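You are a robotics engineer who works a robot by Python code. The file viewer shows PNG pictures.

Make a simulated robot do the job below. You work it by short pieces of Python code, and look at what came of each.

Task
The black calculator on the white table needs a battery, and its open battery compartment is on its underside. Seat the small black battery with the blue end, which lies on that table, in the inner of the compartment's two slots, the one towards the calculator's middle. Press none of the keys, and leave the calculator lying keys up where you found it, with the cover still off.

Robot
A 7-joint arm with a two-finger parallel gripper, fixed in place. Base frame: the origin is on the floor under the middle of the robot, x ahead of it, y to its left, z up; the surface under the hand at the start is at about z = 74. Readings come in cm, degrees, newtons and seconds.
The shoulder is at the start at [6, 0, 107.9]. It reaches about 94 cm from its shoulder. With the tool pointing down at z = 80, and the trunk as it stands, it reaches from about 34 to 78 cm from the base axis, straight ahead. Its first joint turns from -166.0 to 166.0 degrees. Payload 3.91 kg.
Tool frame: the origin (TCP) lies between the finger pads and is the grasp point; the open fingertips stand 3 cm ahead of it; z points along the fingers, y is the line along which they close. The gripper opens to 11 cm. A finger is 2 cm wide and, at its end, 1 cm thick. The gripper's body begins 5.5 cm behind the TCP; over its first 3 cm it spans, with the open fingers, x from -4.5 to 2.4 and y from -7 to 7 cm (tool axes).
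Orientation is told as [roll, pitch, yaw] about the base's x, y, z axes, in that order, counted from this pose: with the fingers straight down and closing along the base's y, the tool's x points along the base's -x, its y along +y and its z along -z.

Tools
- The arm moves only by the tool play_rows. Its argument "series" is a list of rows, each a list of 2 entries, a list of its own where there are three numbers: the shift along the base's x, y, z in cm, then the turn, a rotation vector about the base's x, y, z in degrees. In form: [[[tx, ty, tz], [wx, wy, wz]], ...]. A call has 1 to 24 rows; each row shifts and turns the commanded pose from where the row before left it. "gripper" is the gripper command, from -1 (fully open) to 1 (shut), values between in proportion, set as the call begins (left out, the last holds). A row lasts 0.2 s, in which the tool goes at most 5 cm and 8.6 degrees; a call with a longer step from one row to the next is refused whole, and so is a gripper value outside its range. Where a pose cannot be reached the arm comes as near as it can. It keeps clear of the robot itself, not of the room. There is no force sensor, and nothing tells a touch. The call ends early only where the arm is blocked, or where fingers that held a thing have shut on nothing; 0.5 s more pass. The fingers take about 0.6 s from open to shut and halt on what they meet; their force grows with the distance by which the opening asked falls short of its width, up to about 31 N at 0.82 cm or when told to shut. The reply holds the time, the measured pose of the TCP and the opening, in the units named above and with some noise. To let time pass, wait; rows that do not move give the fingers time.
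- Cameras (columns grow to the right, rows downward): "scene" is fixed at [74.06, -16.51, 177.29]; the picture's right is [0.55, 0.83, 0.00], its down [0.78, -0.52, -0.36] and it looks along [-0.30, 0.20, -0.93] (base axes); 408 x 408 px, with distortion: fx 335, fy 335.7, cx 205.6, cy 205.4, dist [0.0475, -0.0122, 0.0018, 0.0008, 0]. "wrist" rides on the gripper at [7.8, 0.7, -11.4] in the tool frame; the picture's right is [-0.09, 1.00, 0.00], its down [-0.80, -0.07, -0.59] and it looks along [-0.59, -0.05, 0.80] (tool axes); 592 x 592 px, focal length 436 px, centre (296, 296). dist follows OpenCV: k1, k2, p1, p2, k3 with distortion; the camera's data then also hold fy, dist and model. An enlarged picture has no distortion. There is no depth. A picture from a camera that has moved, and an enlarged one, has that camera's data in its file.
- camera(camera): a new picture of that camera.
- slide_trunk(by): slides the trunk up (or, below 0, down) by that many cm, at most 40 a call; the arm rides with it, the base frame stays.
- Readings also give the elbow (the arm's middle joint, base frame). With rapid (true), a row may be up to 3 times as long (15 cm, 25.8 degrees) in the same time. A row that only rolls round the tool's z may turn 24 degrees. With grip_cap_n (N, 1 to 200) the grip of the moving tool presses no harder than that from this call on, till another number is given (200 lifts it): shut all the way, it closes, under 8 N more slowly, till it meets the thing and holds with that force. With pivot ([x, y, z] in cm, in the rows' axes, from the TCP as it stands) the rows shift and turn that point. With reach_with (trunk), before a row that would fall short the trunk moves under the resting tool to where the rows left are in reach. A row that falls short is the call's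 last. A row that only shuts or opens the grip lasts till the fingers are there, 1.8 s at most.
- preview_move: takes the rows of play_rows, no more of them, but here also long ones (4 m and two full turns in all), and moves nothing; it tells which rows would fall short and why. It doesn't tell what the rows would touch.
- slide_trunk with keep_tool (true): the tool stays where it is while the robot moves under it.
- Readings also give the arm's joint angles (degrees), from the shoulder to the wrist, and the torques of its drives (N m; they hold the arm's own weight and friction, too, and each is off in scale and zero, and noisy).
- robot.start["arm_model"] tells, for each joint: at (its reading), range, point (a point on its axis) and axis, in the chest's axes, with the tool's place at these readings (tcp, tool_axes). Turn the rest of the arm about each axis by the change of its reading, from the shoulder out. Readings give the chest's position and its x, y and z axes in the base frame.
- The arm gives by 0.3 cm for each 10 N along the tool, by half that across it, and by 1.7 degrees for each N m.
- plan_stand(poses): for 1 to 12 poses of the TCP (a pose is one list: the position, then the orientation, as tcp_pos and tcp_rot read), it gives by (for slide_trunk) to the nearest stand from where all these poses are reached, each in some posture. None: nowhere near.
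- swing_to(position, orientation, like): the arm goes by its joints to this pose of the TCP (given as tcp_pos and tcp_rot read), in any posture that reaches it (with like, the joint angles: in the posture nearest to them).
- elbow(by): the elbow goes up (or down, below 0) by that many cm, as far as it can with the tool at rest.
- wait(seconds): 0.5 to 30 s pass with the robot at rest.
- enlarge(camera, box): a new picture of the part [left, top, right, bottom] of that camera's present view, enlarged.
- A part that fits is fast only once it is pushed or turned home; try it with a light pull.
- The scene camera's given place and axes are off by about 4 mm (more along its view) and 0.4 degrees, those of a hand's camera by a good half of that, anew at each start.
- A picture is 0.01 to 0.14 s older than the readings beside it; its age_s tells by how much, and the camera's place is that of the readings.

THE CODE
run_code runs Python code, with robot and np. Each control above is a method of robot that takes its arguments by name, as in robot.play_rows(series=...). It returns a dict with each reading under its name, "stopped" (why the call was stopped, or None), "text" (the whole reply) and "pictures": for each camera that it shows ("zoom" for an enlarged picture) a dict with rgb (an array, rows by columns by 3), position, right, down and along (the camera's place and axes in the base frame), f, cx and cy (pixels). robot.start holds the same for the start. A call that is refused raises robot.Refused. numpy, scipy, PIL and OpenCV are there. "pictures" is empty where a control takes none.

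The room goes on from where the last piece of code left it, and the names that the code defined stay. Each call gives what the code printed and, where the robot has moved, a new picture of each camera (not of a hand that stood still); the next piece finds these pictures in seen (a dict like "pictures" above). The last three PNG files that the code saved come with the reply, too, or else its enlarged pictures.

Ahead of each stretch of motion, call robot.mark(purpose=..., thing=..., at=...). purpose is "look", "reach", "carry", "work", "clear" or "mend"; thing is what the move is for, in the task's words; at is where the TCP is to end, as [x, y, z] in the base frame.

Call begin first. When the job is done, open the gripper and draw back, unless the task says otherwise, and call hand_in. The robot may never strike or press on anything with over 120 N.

Request:
begin()

```text
The code runs in /workdir/runs/start0.
clock: 0.0
tcp_pos: [40.98, 26.43, 104.7]
tcp_rot: [-0.1, 0.1, 0.2]
grip_width: 10.94
joint angles: [-27.0, 15.5, 11.6, 112.2, -3.9, 52.6, 40.5]
joint torques: [1.2, -13.59, 0.49, -6.17, 0.03, 0.17, -0.06]
elbow: [17.91, 7.13, 143.43]
trunk travel left (down, up): [-52.4, 8.6]
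chest position: [-0.05, 0.02, 108.03]
chest axes: [[1.0, -0.0002, 0.0], [0.0002, 1.0, -0.0002], [0.0, 0.0002, 1.0]]
at 0 s; pictures: scene, wrist
```

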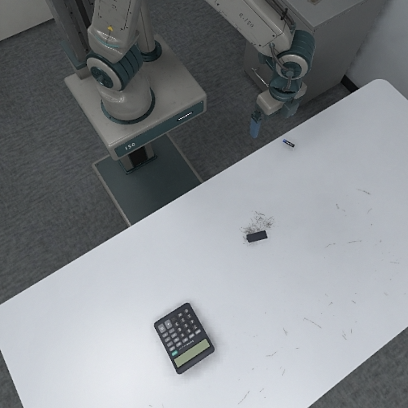

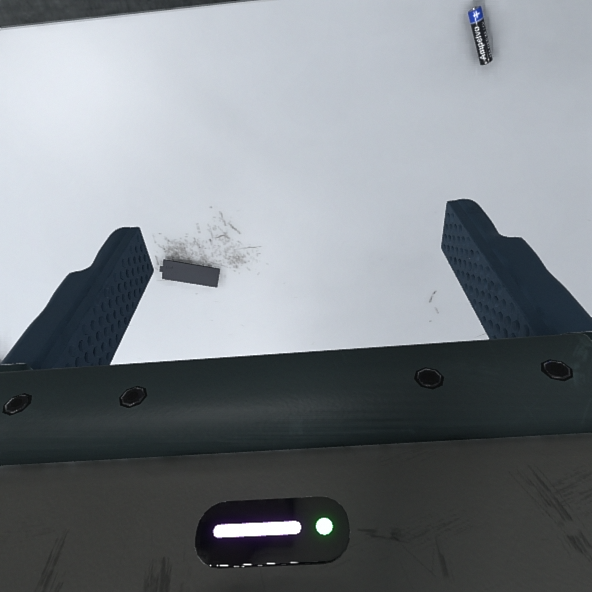

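```python
print(robot.start.keys())
print(robot.start['text'])
print(robot.start['arm_model'])
for k,v in robot.start['pictures'].items():
    print(k,{a:b for a,b in v.items() if a!='rgb'})
r1=robot.enlarge(camera='scene',box=[140,292,230,382])
r2=robot.enlarge(camera='scene',box=[255,110,323,178])
r3=robot.enlarge(camera='wrist',box=[430,0,530,100])
for r in (r1,r2,r3):
    print(r['text'],{a:b for a,b in r['pictures']['zoom'].items() if a!='rgb'}, r['pictures']['zoom']['rgb'].shape)
```

```text
dict_keys(['stopped', 'text', 'clock', 'tcp_pos', 'tcp_rot', 'grip_width', 'joint angles', 'joint torques', 'elbow', 'trunk travel left (down, up)', 'chest position', 'chest axes', 'pictures', 'arm_model'])
clock: 0.0
tcp_pos: [40.98, 26.43, 104.7]
tcp_rot: [-0.1, 0.1, 0.2]
grip_width: 10.94
joint angles: [-27.0, 15.5, 11.6, 112.2, -3.9, 52.6, 40.5]
joint torques: [1.2, -13.59, 0.49, -6.17, 0.03, 0.17, -0.06]
elbow: [17.91, 7.13, 143.43]
trunk travel left (down, up): [-52.4, 8.6]
chest position: [-0.05, 0.02, 108.03]
chest axes: [[1.0, -0.0002, 0.0], [0.0002, 1.0, -0.0002], [0.0, 0.0002, 1.0]]
{'at': [-26.95, 15.55, 11.57, 112.21, -3.9, 52.61, 40.5], 'range': [[-164.0, 164.0], [-84.0, 118.0], [-147.0, 147.0], [2.0, 147.0], [-164.0, 164.0], [-115.0, 115.0], [-172.0, 172.0]], 'point': [[6.0, -0.01, -15.99], [6.0, -0.02, 0.01], [8.72, 1.37, 10.99], [17.91, 6.89, 35.63], [26.59, 13.95, 31.82], [40.97, 26.23, 17.37], [40.97, 26.23, 10.37]], 'axis': [[0.0, 0.0002, -1.0], [-0.4533, 0.8914, 0.0001], [0.2389, 0.1213, 0.9634], [-0.6163, 0.7857, 0.0539], [0.6045, 0.5158, -0.6071], [-0.6492, 0.7606, -0.0002], [0.0002, 0.0, -1.0]], 'slides': [False, False, False, False, False, False, False], 'tcp': [40.98, 26.23, -3.13], 'tool_axes': [[-1.0, 0.0003, -0.0002], [0.0003, 1.0, 0.0], [0.0002, 0.0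, -1.0]]}
scene {'position': array([ 74.06, -16.51, 177.29]), 'right': array([0.5541, 0.8324, 0.    ]), 'down': array([ 0.778 , -0.5179, -0.3558]), 'along': array([-0.2962,  0.1971, -0.9346]), 'f': 335.0, 'cx': 205.6, 'cy': 205.4, 'fy': 335.7, 'dist': array([ 0.0475, -0.0122,  0.0018,  0.0008,  0.    ]), 'model': 'radial', 'age_s': 0.12}
wrist {'position': array([ 33.19,  26.87, 116.2 ]), 'right': array([ 0.0876,  0.9962, -0.0014]), 'down': array([ 0.8008, -0.0695,  0.5948]), 'along': array([ 0.5924, -0.0533, -0.8039]), 'f': 435.5, 'cx': 296.0, 'cy': 296.0, 'age_s': 0.107}
4.56 times; it has an f, cx and cy of its own {'position': array([ 74.06, -16.51, 177.29]), 'right': array([0.5541, 0.8324, 0.    ]), 'down': array([ 0.778 , -0.5179, -0.3558]), 'along': array([-0.2962,  0.1971, -0.9346]), 'f': 1526.1, 'cx': 297.4, 'cy': -387.4, 'age_s': 0.12} (408, 408, 3)
6.03 times; it has an f, cx and cy of its own {'position': array([ 74.06, -16.51, 177.29]), 'right': array([0.5541, 0.8324, 0.    ]), 'down': array([ 0.778 , -0.5179, -0.3558]), 'along': array([-0.2962,  0.1971, -0.9346]), 'f': 2019.2, 'cx': -295.7, 'cy': 572.0, 'age_s': 0.12} (408, 408, 3)
5.92 times; it has an f, cx and cy of its own {'position': array([ 33.19,  26.87, 116.2 ]), 'right': array([ 0.0876,  0.9962, -0.0014]), 'down': array([ 0.8008, -0.0695,  0.5948]), 'along': array([ 0.5924, -0.0533, -0.8039]), 'f': 2577.9, 'cx': -793.3, 'cy': 1752.3, 'age_s': 0.107} (592, 592, 3)
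at 0 s; pictures: 002_zoom.png, 003_zoom.png, 004_zoom.png
```

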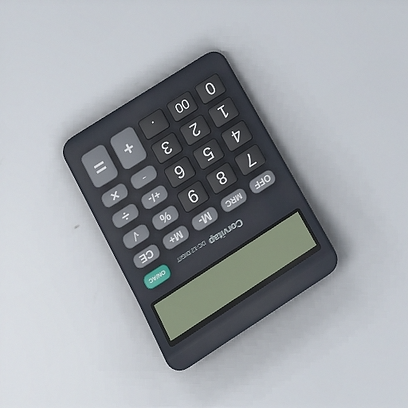

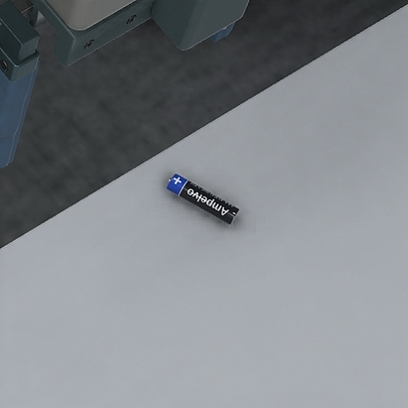

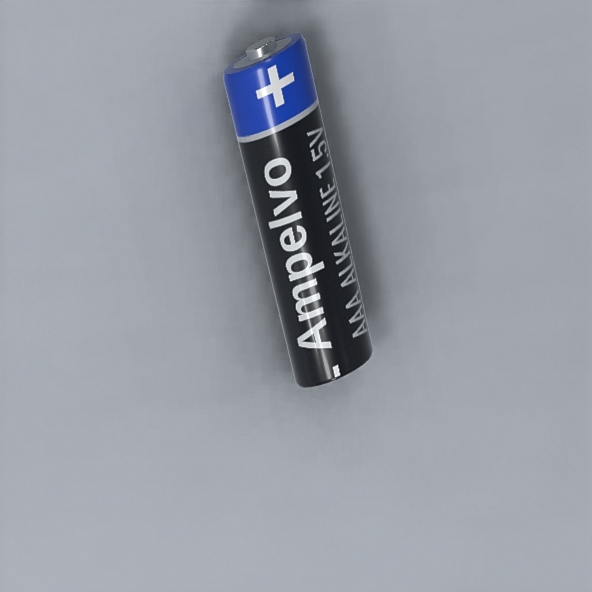

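```python
import cv2
from PIL import Image
from scipy.spatial.transform import Rotation as Rot
def ray(c,u,v):
    fy=c.get('fy',c['f'])
    if 'dist' in c:
        K=np.array([[c['f'],0,c['cx']],[0,fy,c['cy']],[0,0,1]])
        x,y=cv2.undistortPoints(np.array([[[u,v]]],float),K,np.array(c['dist']))[0,0]
    else:
        x=(u-c['cx'])/c['f'];y=(v-c['cy'])/fy
    d=np.array(c['along'])+x*np.array(c['right'])+y*np.array(c['down'])
    return np.array(c['position'],float),d/np.linalg.norm(d)
def onz(c,u,v,z):
    p,d=ray(c,u,v);return p+d*(z-p[2])/d[2]
def proj(c,P):
    q=np.array(P,float)-c['position'];x=q@c['right'];y=q@c['down'];z=q@c['along']
    if 'dist' in c:
        K=np.array([[c['f'],0,c['cx']],[0,c['fy'],c['cy']],[0,0,1]])
        return cv2.projectPoints(np.array([[x,y,z]]),np.zeros(3),np.zeros(3),K,np.array(c['dist']))[0][0,0]
    return np.array([c['cx']+c['f']*x/z,c['cy']+c['f']*y/z])
def tri(obs):
    A=np.zeros((3,3));b=np.zeros(3);rs=[ray(*o) for o in obs]
    for p,d in rs:
        M=np.eye(3)-np.outer(d,d);A+=M;b+=M@p
    X=np.linalg.solve(A,b)
    return X,[float(np.linalg.norm(np.cross(X-p,d))) for p,d in rs]
np.set_printoptions(precision=2,suppress=True)
zc0=r1['pictures']['zoom'];zb0=r2['pictures']['zoom'];zbw0=r3['pictures']['zoom']
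print(tri([(zb0,177,181),(zbw0,276,86)]))
print(tri([(zb0,234,213),(zbw0,337,371)]))
for z in (74,75,76):
    print(z,[onz(zc0,*p,z) for p in [(59,145),(218,47),(343,268),(176,375)]])
print([onz(robot.start['pictures']['scene'],*p,74) for p in [(0,305),(200,184),(378,79),(407,100),(305,407),(407,328),(22,407),(0,350)]])
r4=robot.enlarge(camera='scene',box=[225,200,293,268])
r5=robot.enlarge(camera='wrist',box=[140,220,240,320])
r6=robot.enlarge(camera='scene',box=[150,302,218,376])
```

```text
(array([37.02, 40.65, 76.35]), [0.22450050454092862, 0.2245005045409354])
(array([40.47, 42.09, 76.24]), [0.24676844060279093, 0.24676844060279143])
74 [array([ 63.2 , -27.59,  74.  ]), array([ 63.73, -15.87,  74.  ]), array([ 79.23, -16.55,  74.  ]), array([ 78.55, -28.38,  74.  ])]
75 [array([ 63.3 , -27.49,  75.  ]), array([ 63.83, -15.88,  75.  ]), array([ 79.18, -16.55,  75.  ]), array([ 78.51, -28.27,  75.  ])]
76 [array([ 63.41, -27.38,  76.  ]), array([ 63.93, -15.89,  76.  ]), array([ 79.13, -16.55,  76.  ]), array([ 78.47, -28.15,  76.  ])]
[array([ 33.83, -61.79,  74.  ]), array([33.84,  7.98, 74.  ]), array([34.86, 87.82, 74.  ]), array([47.79, 89.73, 74.  ]), array([103.13,  -4.36,  74.  ]), array([103.93,  32.32,  74.  ]), array([ 61.59, -66.27,  74.  ]), array([ 45.29, -66.1 ,  74.  ])]
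at 0 s; pictures: 005_zoom.png, 006_zoom.png, 007_zoom.png
```

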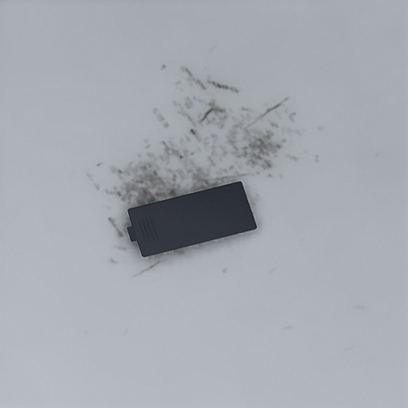

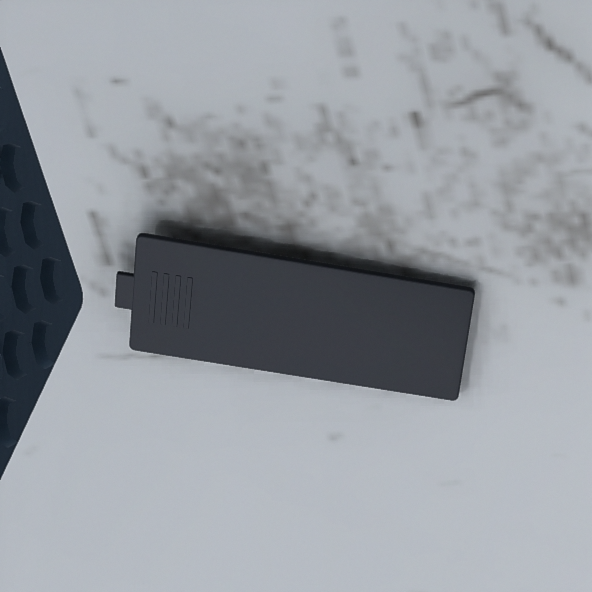

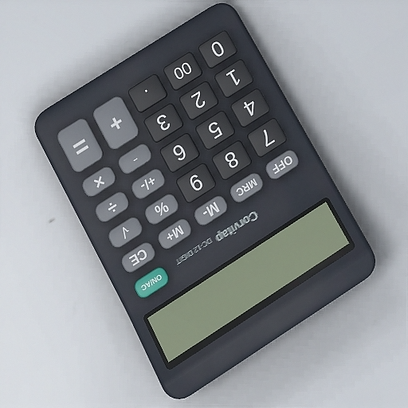

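```python
zcov=r4['pictures']['zoom'];zcovw=r5['pictures']['zoom'];zc1=r6['pictures']['zoom']
for a,b in [((128,209),(138,234)),((242,181),(475,288)),((257,228),(458,400)),((142,257),(130,349))]:
    print(tri([(zcov,*a),(zcovw,*b)]))
for z in (74.5,75,75.5,76):
    a=onz(zbw0,262,44,z);b=onz(zbw0,335,369,z); print(z,a,b,np.linalg.norm(a-b), np.linalg.norm(onz(zbw0,238,140,z)-onz(zbw0,320,118,z)))
def rect(c,x0,x1,y0,y1,z,s,name=None,grid=1):
    # picture: rows = x growing down, cols = y growing right
    xs=np.arange(x0,x1,1/s);ys=np.arange(y0,y1,1/s)
    X,Y=np.meshgrid(xs,ys,indexing='ij')
    P=np.stack([X,Y,np.full_like(X,z)],-1)-c['position']
    d=P@c['along'];xn=(P@c['right'])/d;yn=(P@c['down'])/d
    if 'dist' in c:
        k1,k2,p1,p2,k3=c['dist'];r2=xn**2+yn**2;k=1+k1*r2+k2*r2**2
        xn,yn=xn*k+2*p1*xn*yn+p2*(r2+2*xn**2),yn*k+p1*(r2+2*yn**2)+2*p2*xn*yn
    u=c['cx']+c['f']*xn;v=c['cy']+c.get('fy',c['f'])*yn
    im=cv2.remap(c['rgb'],u.astype('f4'),v.astype('f4'),cv2.INTER_CUBIC)
    if grid:
        o=im.copy()
        for x in np.arange(np.ceil(x0),x1,grid):
            r=int(round((x-x0)*s));cv2.line(o,(0,r),(im.shape[1],r),(255,255,0),1);cv2.putText(im,'%g'%x,(0,r-2),0,0.4,(255,0,0))
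        for y in np.arange(np.ceil(y0),y1,grid):
            r=int(round((y-y0)*s));cv2.line(o,(r,0),(r,im.shape[0]),(255,255,0),1);cv2.putText(im,'%g'%y,(r+1,10),0,0.4,(255,0,0))
        im=cv2.addWeighted(im,0.8,o,0.2,0)
    if name: Image.fromarray(im).save(name)
    return im
rect(zc0,61,81,-31,-13,76.5,50,'a.png');
```

```text
(array([57.04, 10.12, 75.42]), [0.03631287054977644, 0.03631287054977371])
(array([59.04, 16.07, 75.05]), [0.10285356045251048, 0.10285356045250203])
(array([61.55, 15.21, 75.06]), [0.054409653703047935, 0.054409653703064144])
(array([59.55,  9.24, 75.4 ]), [9.242910619169574e-05, 9.242910619551609e-05])
74.5 [36.59 40.81 74.5 ] [40.65 42.46 74.5 ] 4.387636493711516 1.0916718068258626
75 [36.54 40.64 75.  ] [40.56 42.27 75.  ] 4.335026943427211 1.0785822168159593
75.5 [36.5  40.47 75.5 ] [40.47 42.08 75.5 ] 4.282417393142894 1.0654926268060634
76 [36.46 40.3  76.  ] [40.38 41.9  76.  ] 4.229807842858583 1.0524030367961592
at 0 s; pictures: a.png
```

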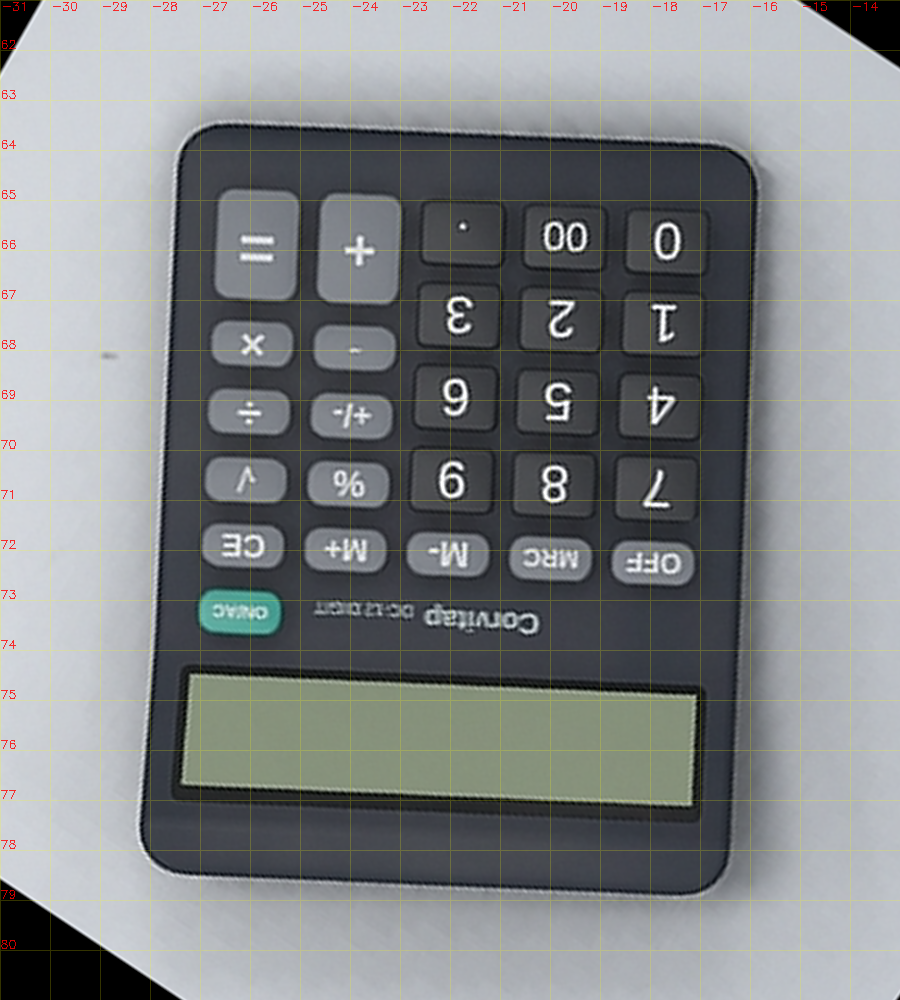

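```python
R0=np.diag([-1.,1,-1])
def Rof(rpy): return Rot.from_euler('xyz',rpy,degrees=True).as_matrix()@R0
def rpyof(R): return Rot.from_matrix(R@R0.T).as_euler('xyz',degrees=True)
def Rv(v): return Rot.from_rotvec(np.radians(np.array(v,float))).as_matrix()
AM=robot.start['arm_model']
def fk(q,chest=(0,0,108.03)):
    R=np.eye(3);t=np.zeros(3);pts=[]
    for i in range(7):
        p=np.array(AM['point'][i]);a=np.array(AM['axis'][i]);a=a/np.linalg.norm(a)
        pts.append(R@p+t)
        Ri=Rv(a*(q[i]-AM['at'][i]));ti=p-Ri@p
        t=R@ti+t;R=R@Ri
    return R@np.array(AM['tcp'])+t+chest,R@np.array(AM['tool_axes']).T,np.array(pts)+chest
from scipy.optimize import least_squares
lo=np.array(AM['range'])[:,0];hi=np.array(AM['range'])[:,1]
def ik(p,R,q0,chest=(0,0,108.03),w=0.003):
    q0=np.clip(q0,lo+.1,hi-.1)
    def f(q):
        P,Q,_=fk(q,chest);return np.r_[P-p,np.degrees(Rot.from_matrix(Q@R.T).as_rotvec())*0.5,(q-q0)*w]
    s=least_squares(f,q0,bounds=(lo,hi));return s.x,np.linalg.norm(s.fun[:6])
def Raxes(x,z):
    x=np.array(x,float);z=np.array(z,float);z/=np.linalg.norm(z);x-=z*(x@z);x/=np.linalg.norm(x);return np.stack([x,np.cross(z,x),z],1)
RA=Raxes([0,-1,0],[1,0,0]);RB=Raxes([0,1,0],[1,0,0])
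print(rpyof(RA),rpyof(RB))
for y in (-28,-33,-38,-45):
    print(y,robot.plan_stand(poses=[[30.5,y,76.5,*rpyof(RA)],[30.5,y,76.5,*rpyof(RB)],[25,y,76.5,*rpyof(RA)],[25,y,76.5,*rpyof(RB)]])['text'])
for t in (0,-15,-20,-25,-30):
    print(t,robot.plan_stand(poses=[[81.5,-22.4,78.5,0,t,-2.6]])['text'])
sc=robot.start['pictures']['scene']
for z in (85,90): print([onz(sc,*p,z) for p in [(109,149),(206,95),(65,80),(160,36)]])
robot.enlarge(camera='scene',box=[0,0,240,240]);robot.enlarge(camera='scene',box=[0,168,240,408]);robot.enlarge(camera='scene',box=[205,10,345,150]);
```

```text
[-90.   0.  90.] [ 90.   0. -90.]
-28 by: 0.0
-33 by: 0.0
-38 by: 0.0
-45 by: 0.0
0 by: None
-15 by: None
-20 by: None
-25 by: None
-30 by: -10.0
[array([ 12.28, -11.79,  85.  ]), array([11.93, 24.99, 85.  ]), array([-19.49, -11.56,  85.  ]), array([-18.66,  25.42,  85.  ])]
[array([ 15.63, -12.05,  90.  ]), array([15.3 , 22.74, 90.  ]), array([-14.42, -11.83,  90.  ]), array([-13.63,  23.15,  90.  ])]
at 0 s; pictures: scene, wrist, 017_zoom.png, 018_zoom.png, 019_zoom.png
```

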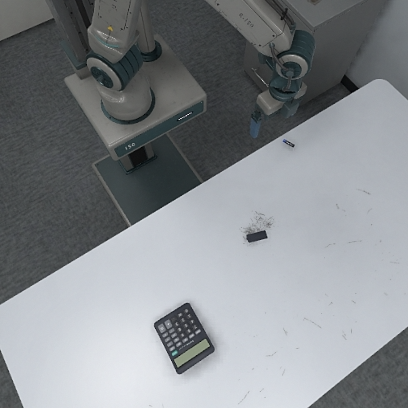

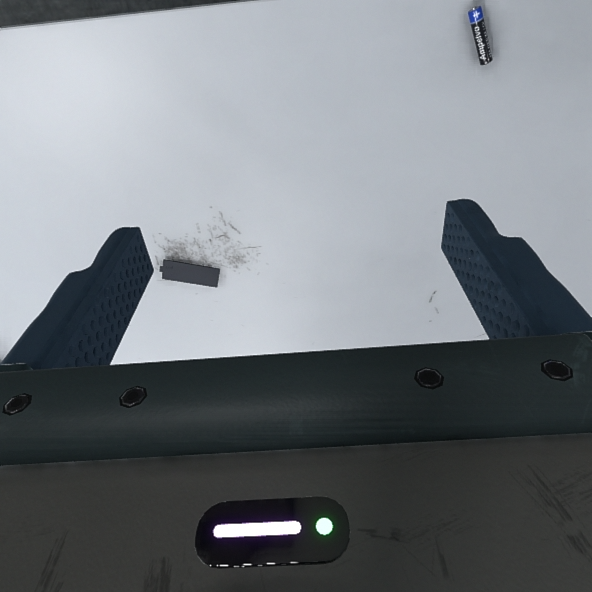

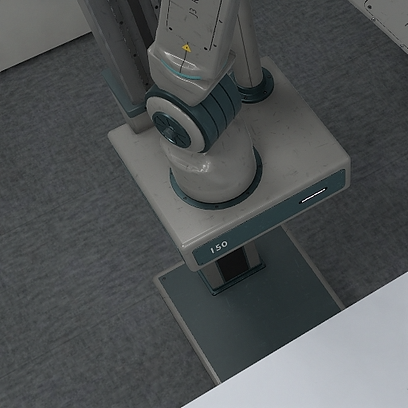

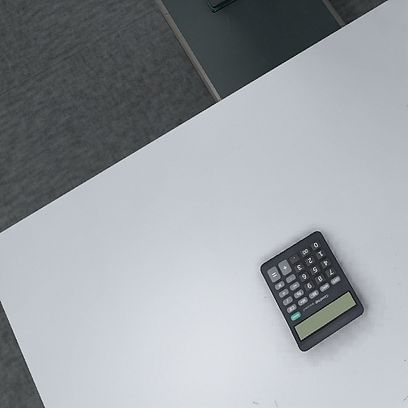

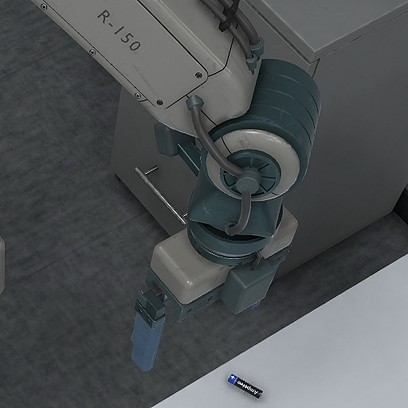

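```python
from scipy.interpolate import CubicSpline,PchipInterpolator
from scipy.spatial.transform import Slerp,RotationSpline
cmd={'p':np.array(robot.start['tcp_pos'],float),'R':Rof([0,0,0])}
LOG=[];VIEWS={}
def rows_from(poses,p=None,R=None):
    p=cmd['p'] if p is None else p;R=cmd['R'] if R is None else R;rows=[]
    for P,Q in poses:
        rows.append([[round(float(a),4) for a in (P-p)],[round(float(a),4) for a in np.degrees(Rot.from_matrix(Q@R.T).as_rotvec())]]);p,R=P,Q
    return rows
def timed(dense,v=4.0,w=7.5,ease=True):
    P=np.array([d[0] for d in dense]);Q=Rot.from_matrix(np.array([d[1] for d in dense]))
    c=np.maximum(np.linalg.norm(np.diff(P,axis=0),axis=1)/v,np.degrees((Q[1:]*Q[:-1].inv()).magnitude())/w)+1e-9
    s=np.r_[0,np.cumsum(c)];n=max(1,int(np.ceil(s[-1])))
    while True:
        k=np.ones(n)
        if ease and n>=3:k[0]=k[-1]=.45
        if ease and n>=6:k[0]=k[-1]=.35;k[1]=k[-2]=.75
        if k.sum()>=s[-1]:break
        n+=1
    t=np.minimum(np.cumsum(k)/k.sum()*s[-1],s[-1]);S=Slerp(s,Q)
    return [(np.array([np.interp(a,s,P[:,i]) for i in range(3)]),S(a).as_matrix()) for a in t]
def spline(way,start=None,n=200):
    way=[start or (cmd['p'],cmd['R'])]+[(np.array(p,float),R) for p,R in way]
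    P=np.array([d[0] for d in way]);Q=Rot.from_matrix(np.array([d[1] for d in way]))
    c=np.maximum(np.linalg.norm(np.diff(P,axis=0),axis=1)/4,np.degrees((Q[1:]*Q[:-1].inv()).magnitude())/7.5)+1e-6
    s=np.r_[0,np.cumsum(c)];t=np.linspace(0,s[-1],n);S=Slerp(s,Q);I=PchipInterpolator(s,P)
    return [(I(a),S(a).as_matrix()) for a in t]
def play(poses,**kw):
    r=None
    for i in range(0,len(poses),24):
        ch=poses[i:i+24];r=robot.play_rows(series=rows_from(ch),**kw);kw.pop('gripper',None)
        cmd['p'],cmd['R']=np.array(ch[-1][0],float),ch[-1][1];LOG.append((cmd['p'].copy(),cmd['R'].copy(),r))
        if r['stopped']:print('STOPPED',r['stopped']);break
    print(r['text']);print('cmd',cmd['p'],rpyof(cmd['R']));return r
def go(way,v=4.0,w=7.5,**kw): return play(timed(spline(way),v,w),**kw)
def gw(width): return float(np.clip(1-2*width/11,-1,1))
CAMP=np.array([7.8,0.7,-11.4]);w0=robot.start['pictures']['wrist'];Rs=Rof(robot.start['tcp_rot'])
CAMR=np.stack([Rs.T@w0[k] for k in ('right','down','along')],1)
def simcam(p,R):
    M=R@CAMR;return dict(position=np.array(p)+R@CAMP,right=M[:,0],down=M[:,1],along=M[:,2],f=435.5,cx=296,cy=296)
corn=[[63.4,-27.4,76],[63.9,-15.9,76],[79,-16.5,78],[78.4,-28.1,78]]
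for p,t in [((52,0,100),-8),((55,-4,98),-12),((58,-8,97),-15),((62,-12,95),-18),((68,-18,92),-22),((75,-21.5,89),-26),((82,-22.5,86),-30)]:
    c=simcam(p,Rof([0,t,0]));print(p,t,[proj(c,k).round() for k in corn])
robot.mark(purpose='reach',thing='the black calculator',at=[81.5,-22.6,80.5])
r=go([((47,10,102),Rof([0,-5,-0.5])),((56,-5,98),Rof([0,-12,-1]))],gripper=gw(8.0))
```

```text
(52, 0, 100) -8 [array([  9., 218.]), array([132., 212.]), array([170., 335.]), array([ 68., 339.])]
(55, -4, 98) -12 [array([ 17., 178.]), array([156., 171.]), array([194., 308.]), array([ 84., 312.])]
(58, -8, 97) -15 [array([ 34., 131.]), array([189., 122.]), array([224., 278.]), array([105., 283.])]
(62, -12, 95) -18 [array([40., 68.]), array([226.,  57.]), array([256., 247.]), array([122., 253.])]
(68, -18, 92) -22 [array([ 57., -71.]), array([324., -89.]), array([324., 198.]), array([158., 206.])]
(75, -21.5, 89) -26 [array([ -28., -450.]), array([ 483., -491.]), array([392., 123.]), array([164., 135.])]
(82, -22.5, 86) -30 [array([-2543., -6657.]), array([ 2622., -8264.]), array([464.,   1.]), array([103.,  21.])]
clock: 2.6
tcp_pos: [55.88, -5.31, 98.12]
tcp_rot: [0.0, -12.0, -0.6]
grip_width: 8.0
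joint angles: [8.0, 24.5, 1.8, 112.1, 0.7, 31.5, -6.2]
joint torques: [0.49, -16.94, -0.51, -5.02, 0.01, -0.13, 0.06]
elbow: [24.79, -2.75, 141.06]
joints allow a turn about the tool's z of: [230.0, -220.0]
trunk travel left (down, up): [-52.4, 8.6]
chest position: [-0.04, 0.0, 108.03]
chest axes: [[1.0, -0.0001, -0.0001], [0.0001, 1.0, 0.0], [0.0001, 0.0, 1.0]]
cmd [56. -5. 98.] [  0. -12.  -1.]
at 3 s; pictures: scene, wrist
```

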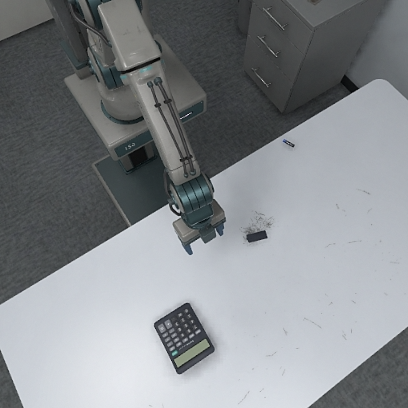

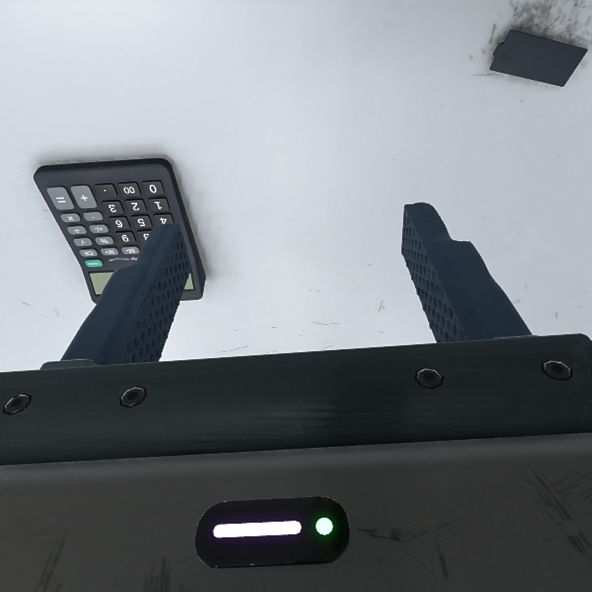

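```python
def Z(cam,box):
    return robot.enlarge(camera=cam,box=list(box))['pictures']['zoom']
a=robot.camera(camera='wrist');print(a.keys(),a['text'])
print([robot.camera(camera='wrist')['pictures']['wrist']['position'] for i in range(4)], simcam(cmd['p'],cmd['R'])['position'])
VIEWS['w1']=seen['wrist']
VIEWS['w1calc']=Z('wrist',[25,135,215,325])
VIEWS['w1side']=Z('wrist',[140,215,240,315])
VIEWS['w1cov']=Z('wrist',[485,5,592,112])
print(fk(r['joint angles'])[0])
```

```text
dict_keys(['stopped', 'text', 'taken', 'pictures']) taken
[array([ 45.89,  -4.55, 107.67]), array([ 45.89,  -4.55, 107.67]), array([ 45.89,  -4.55, 107.67]), array([ 45.89,  -4.55, 107.67])] [ 46.01  -4.13 107.53]
[55.94 -5.31 98.17]
at 3 s; pictures: 028_zoom.png, 029_zoom.png, 030_zoom.png
```

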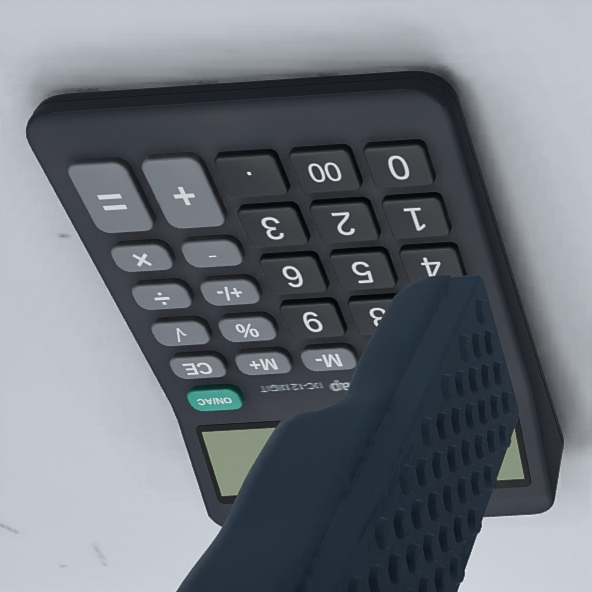

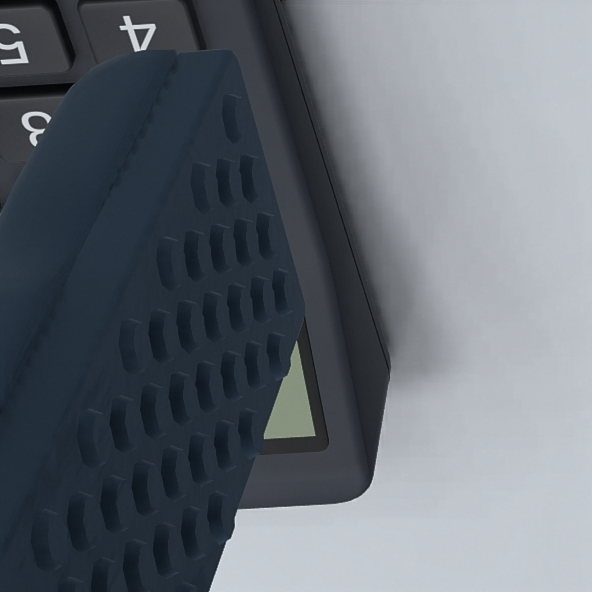

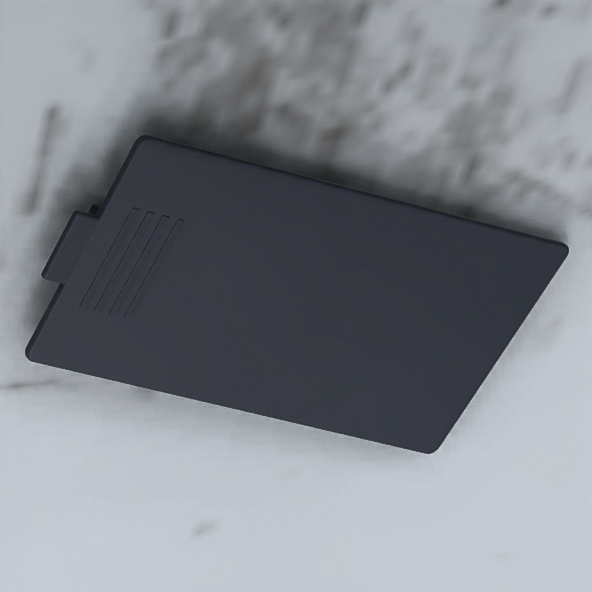

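```python
cv_=VIEWS['w1cov'];wc=VIEWS['w1calc']
for a,b,c in [((128,209),(137,235),(141,135)),((242,181),(476,289),(573,245)),((257,228),(458,401),(435,456)),((142,257),(129,350),(22,359))]:
    print(tri([(zcovw,*b),(cv_,*c)]),tri([(zcov,*a),(zcovw,*b),(cv_,*c)]))
for n,a,b in [('0',(217,49),(398,168)),('00',(183,72),(325,173)),('=',(81,147),(112,202)),('+',(117,124),(184,196)),('9',(197,184),(312,321)),('CE',(139,257),(198,367)),('ON',(151,282),(215,400)),('disp',(146,319),(200,431)),('disp far R',(169,361),(221,497)),('disp far L',(351,243),(525,481))]:
    print(n,tri([(zc1,*a),(wc,*b)]))
```

```text
(array([57.62,  9.63, 74.36]), [0.03244212401901394, 0.03244212401902412]) (array([57.23,  9.84, 75.02]), [0.4538171285207452, 0.07801425902250733, 0.4946439650645539])
(array([59.63, 15.73, 74.01]), [0.013576113022031476, 0.013576113022039227]) (array([59.26, 15.88, 74.58]), [0.4603754740202907, 0.025266628918816845, 0.465488306004158])
(array([62.21, 14.88, 74.06]), [0.009601157106612353, 0.00960115710660936]) (array([61.77, 15.  , 74.67]), [0.42694551920345264, 0.06498803064514383, 0.4635301306243585])
(array([60.19,  8.77, 74.37]), [0.03684254383358556, 0.03684254383359948]) (array([59.74,  8.96, 75.06]), [0.4171108992185587, 0.11973328731916502, 0.4823677019097446])
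0 (array([ 65.8 , -17.8 ,  76.99]), [0.1552053912191478, 0.15520539121915264])
00 (array([ 65.78, -19.82,  76.93]), [0.1453876014631297, 0.1453876014631309])
= (array([ 66.  , -25.89,  76.97]), [0.09407643517299942, 0.09407643517300367])
+ (array([ 66.05, -23.86,  76.95]), [0.12661775777034573, 0.12661775777035172])
9 (array([ 70.62, -22.07,  77.05]), [0.17527368176950744, 0.17527368176950275])
CE (array([ 71.89, -26.15,  77.16]), [0.13082308913096488, 0.13082308913094617])
ON (array([ 73.18, -26.22,  77.24]), [0.10226188311542729, 0.10226188311541509])
disp (array([ 74.44, -27.29,  77.23]), [0.10671994561285625, 0.10671994561284301])
disp far R (array([ 76.57, -27.27,  78.15]), [0.13817892371797794, 0.1381789237179577])
disp far L (array([ 77.05, -17.29,  78.09]), [0.22490915969881994, 0.22490915969883607])
at 3 s; pictures: none, as the robot has not moved
```

```python
cmd['p']=cmd['p']+np.array([-0.04,-0.23,0.12])
r=go([((63.5,-13.8,94.8),Rof([0,-18,-1.6]))])
VIEWS['w2']=robot.camera(camera='wrist')['pictures']['wrist']
print(fk(r['joint angles'])[0])
VIEWS['w2calc']=Z('wrist',[40,20,290,270])
```

```text
clock: 4.1
tcp_pos: [63.44, -13.58, 94.96]
tcp_rot: [0.0, -17.8, -1.7]
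grip_width: 8.0
joint angles: [17.8, 36.1, 4.3, 99.0, 3.3, 27.6, -15.8]
joint torques: [1.04, -20.44, -0.41, -5.47, 0.06, -0.23, -0.01]
elbow: [30.48, -7.72, 136.35]
joints allow a turn about the tool's z of: [230.0, -210.0]
trunk travel left (down, up): [-52.4, 8.6]
chest position: [-0.04, 0.01, 108.03]
chest axes: [[1.0, -0.0001, -0.0001], [0.0001, 1.0, -0.0001], [0.0001, 0.0001, 1.0]]
cmd [ 63.5 -13.8  94.8] [ -0.  -18.   -1.6]
[ 63.4  -13.5   94.95]
at 4 s; pictures: scene, wrist, 033_zoom.png
```

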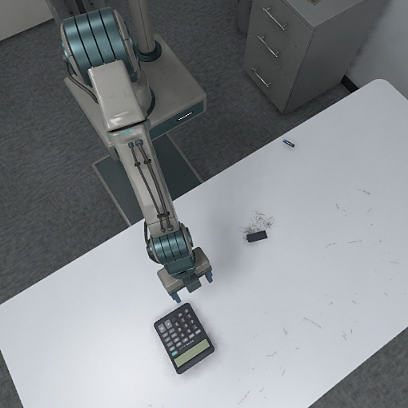

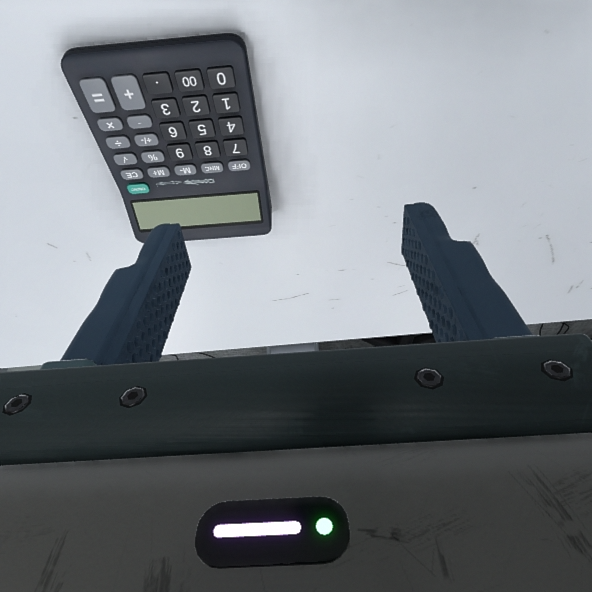

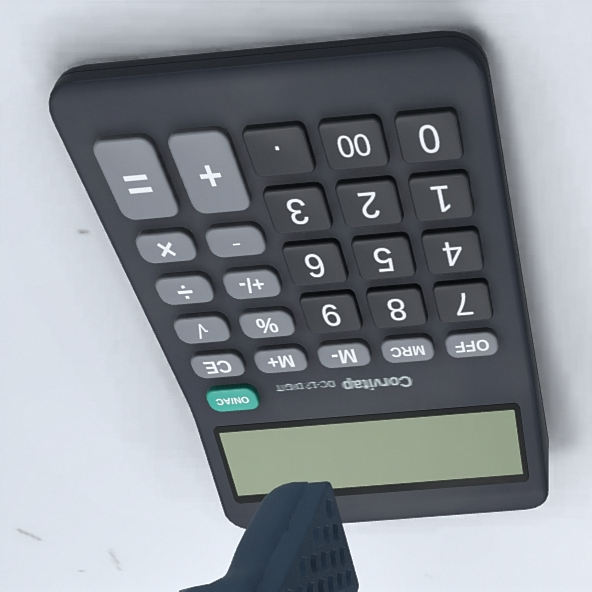

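```python
w2=VIEWS['w2calc']
for n,a,b,c in [('0',(217,49),(398,168),(429,139)),('00',(183,72),(325,173),(354,146)),('=',(81,147),(112,202),(138,184)),('+',(117,124),(184,196),(210,176)),('9',(197,184),(312,321),(331,315)),('CE',(139,257),(198,367),(218,366)),('ON',(151,282),(215,400),(233,400)),('disp',(146,319),(200,431),(219,433)),('disp far R',(169,361),(221,497),(238,496)),('disp far L',(351,243),(525,481),(523,474)),('speck',(51,220),(64,236),(84,232))]:
    print(n,tri([(w2,*c),(wc,*b)]),tri([(zc1,*a),(w2,*c)]))
print(tri([(wc,100,554),(w2,115,559)]),tri([(wc,9,529),(w2,29,534)]))
def enh(im,g=0.5,name='a.png',s=1):
    o=(255*(im/255.)**g).astype('u1')
    if s!=1:o=cv2.resize(o,None,fx=s,fy=s,interpolation=cv2.INTER_CUBIC)
    Image.fromarray(o).save(name)
VIEWS['w2front']=Z('wrist',[170,20,270,120]);enh(VIEWS['w2front']['rgb'],0.55,'a.png',1.5)
VIEWS['w2rear']=Z('wrist',[190,155,290,255]);enh(VIEWS['w2rear']['rgb'],0.55,'b.png',1.5)
enh(VIEWS['w1side']['rgb'],0.55,'c.png',1.5)
```

```text
0 (array([ 66.05, -18.08,  76.61]), [0.07366515611810312, 0.07366515611809686]) (array([ 65.85, -17.8 ,  77.22]), [0.13625860123275058, 0.1362586012327279])
00 (array([ 65.97, -20.07,  76.62]), [0.07145350300692128, 0.07145350300696265]) (array([ 65.83, -19.79,  77.13]), [0.11303655930133599, 0.11303655930134297])
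= (array([ 66.15, -26.06,  76.77]), [0.08758010149157416, 0.08758010149159427]) (array([ 66.06, -25.82,  77.12]), [0.022141258368985013, 0.022141258369009303])
+ (array([ 66.24, -24.11,  76.67]), [0.08002401745122943, 0.0800240174512086]) (array([ 66.11, -23.81,  77.14]), [0.07175308391990047, 0.07175308391991199])
9 (array([ 70.62, -22.21,  77.06]), [0.07407333228674023, 0.07407333228671932]) (array([ 70.67, -22.03,  77.16]), [0.1242966119687428, 0.1242966119687251])
CE (array([ 71.8 , -26.16,  77.28]), [0.06964525923550036, 0.0696452592355078]) (array([ 71.93, -26.1 ,  77.24]), [0.0718556808899005, 0.07185568088988986])
ON (array([ 73.02, -26.16,  77.44]), [0.05970047300816767, 0.05970047300815927]) (array([ 73.22, -26.17,  77.3 ]), [0.0480677009696844, 0.0480677009696935])
disp (array([ 74.  , -26.99,  77.74]), [0.07723278690969905, 0.07723278690972143]) (array([ 74.49, -27.22,  77.28]), [0.024286989480295076, 0.024286989480292478])
disp far R (array([ 76.02, -26.99,  78.67]), [0.03396989629792366, 0.0339698962979391]) (array([ 76.61, -27.23,  78.12]), [0.08470374681213669, 0.0847037468121349])
disp far L (array([ 76.97, -17.5 ,  78.08]), [0.0001389738007656957, 0.00013897380078049877]) (array([ 77.1 , -17.3 ,  77.99]), [0.221088021783068, 0.22108802178306214])
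speck (array([ 68.11, -29.07,  75.28]), [0.09026363895776095, 0.09026363895776483]) (array([ 68.07, -28.94,  75.47]), [0.03254423898253944, 0.03254423898254534])
(array([ 81.05, -34.57,  76.17]), [0.03223410721857704, 0.03223410721858139]) (array([ 79.44, -37.17,  76.02]), [0.02843061409640863, 0.028430614096427585])
at 4 s; pictures: a.png, b.png, c.png
```

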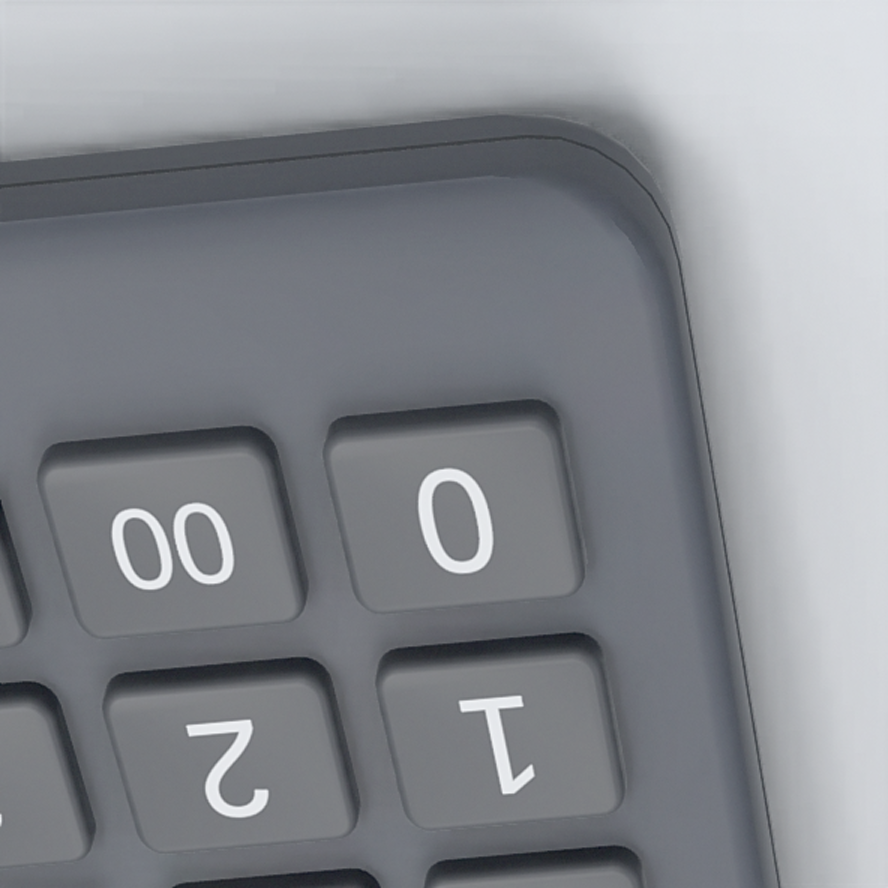

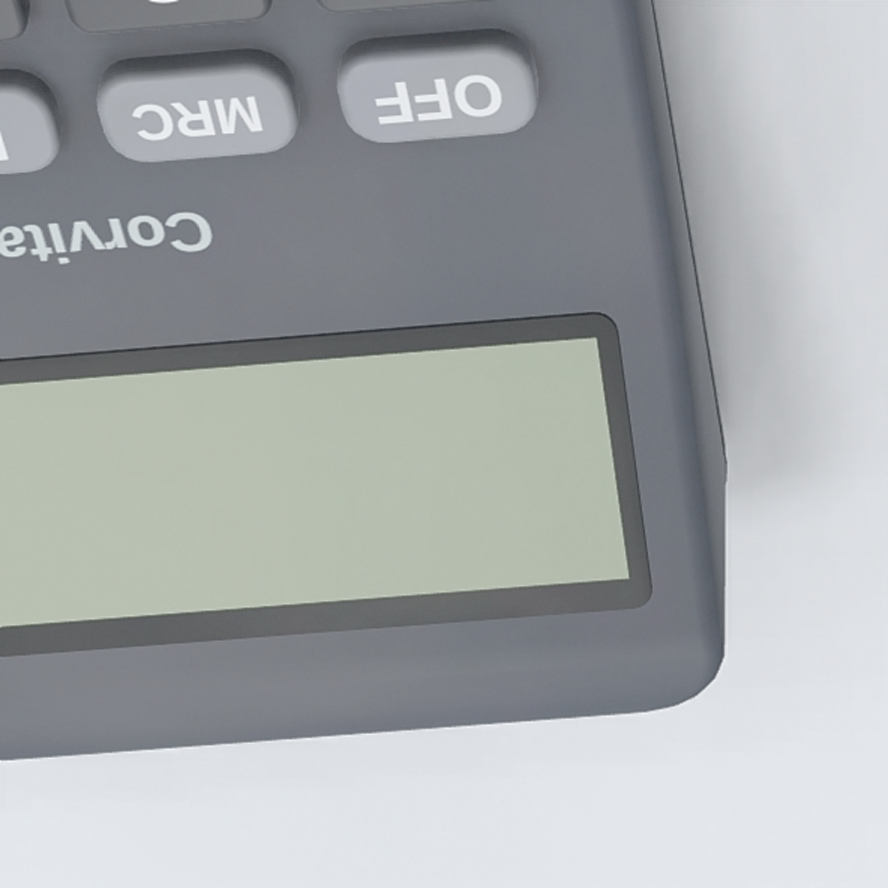

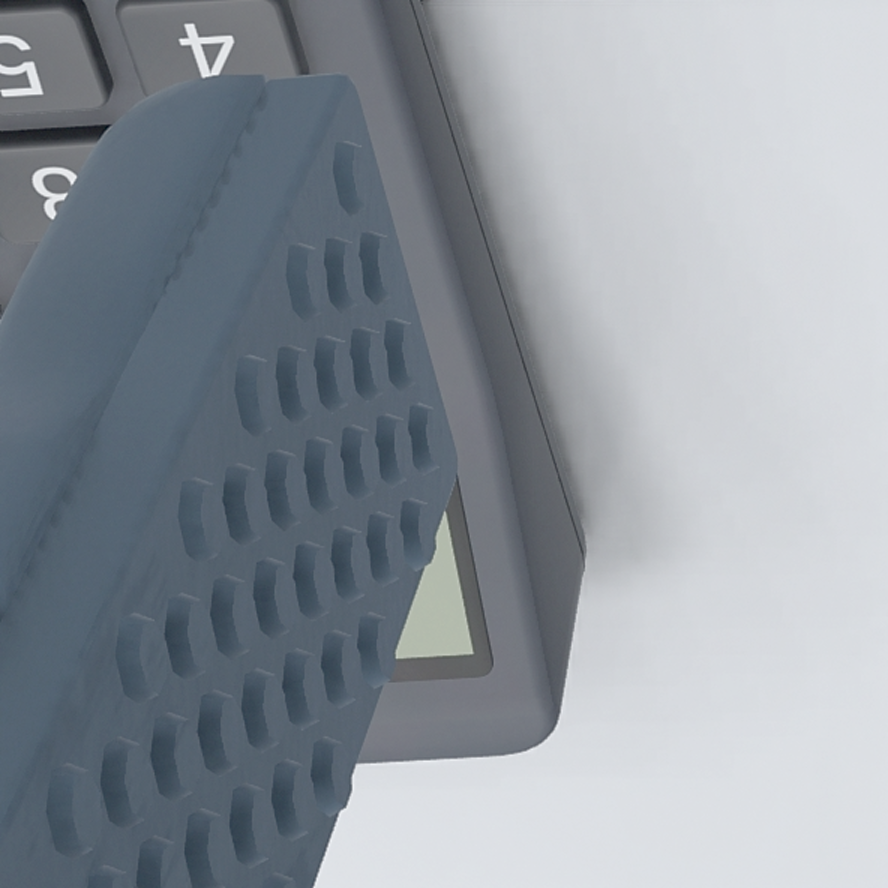

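```python
# scene tiles
TILES=[]
for v0 in range(120,408,72):
    for u0 in range(48,408,72):
        c=onz(sc,u0+36,v0+36,74.7)
        if 36<c[0]<104 and -55<c[1]<60:
            b=[u0-8,v0-8,u0+80,v0+80]
            if b[2]>408:b[0]-=b[2]-408;b[2]=408
            if b[3]>408:b[1]-=b[3]-408;b[3]=408
            TILES.append(Z('scene',b))
print(len(TILES))
X0,X1,Y0,Y1,S=32,104,-55,60,10
def mosaic(cs,z=74.7):
    acc=None
    for c in cs:
        im=rect(c,X0,X1,Y0,Y1,z,S,grid=0);m=rect({**c,'rgb':np.full_like(c['rgb'],255)},X0,X1,Y0,Y1,z,S,grid=0)[...,0]>250
        m=cv2.erode(m.astype('u1'),np.ones((5,5)))>0
        if acc is None:acc=np.zeros_like(im)
        acc[m]=im[m]
    return acc
ms=mosaic(TILES);Image.fromarray(ms).save('a.png')
VIEWS['w0']=w0
mw=[mosaic([VIEWS[k]]) for k in ('w0','w1','w2')]
Image.fromarray(mw[0]).save('b.png');Image.fromarray(np.vstack(mw[1:])).save('c.png')
```

```text
14
at 4 s; pictures: a.png, b.png, c.png
```

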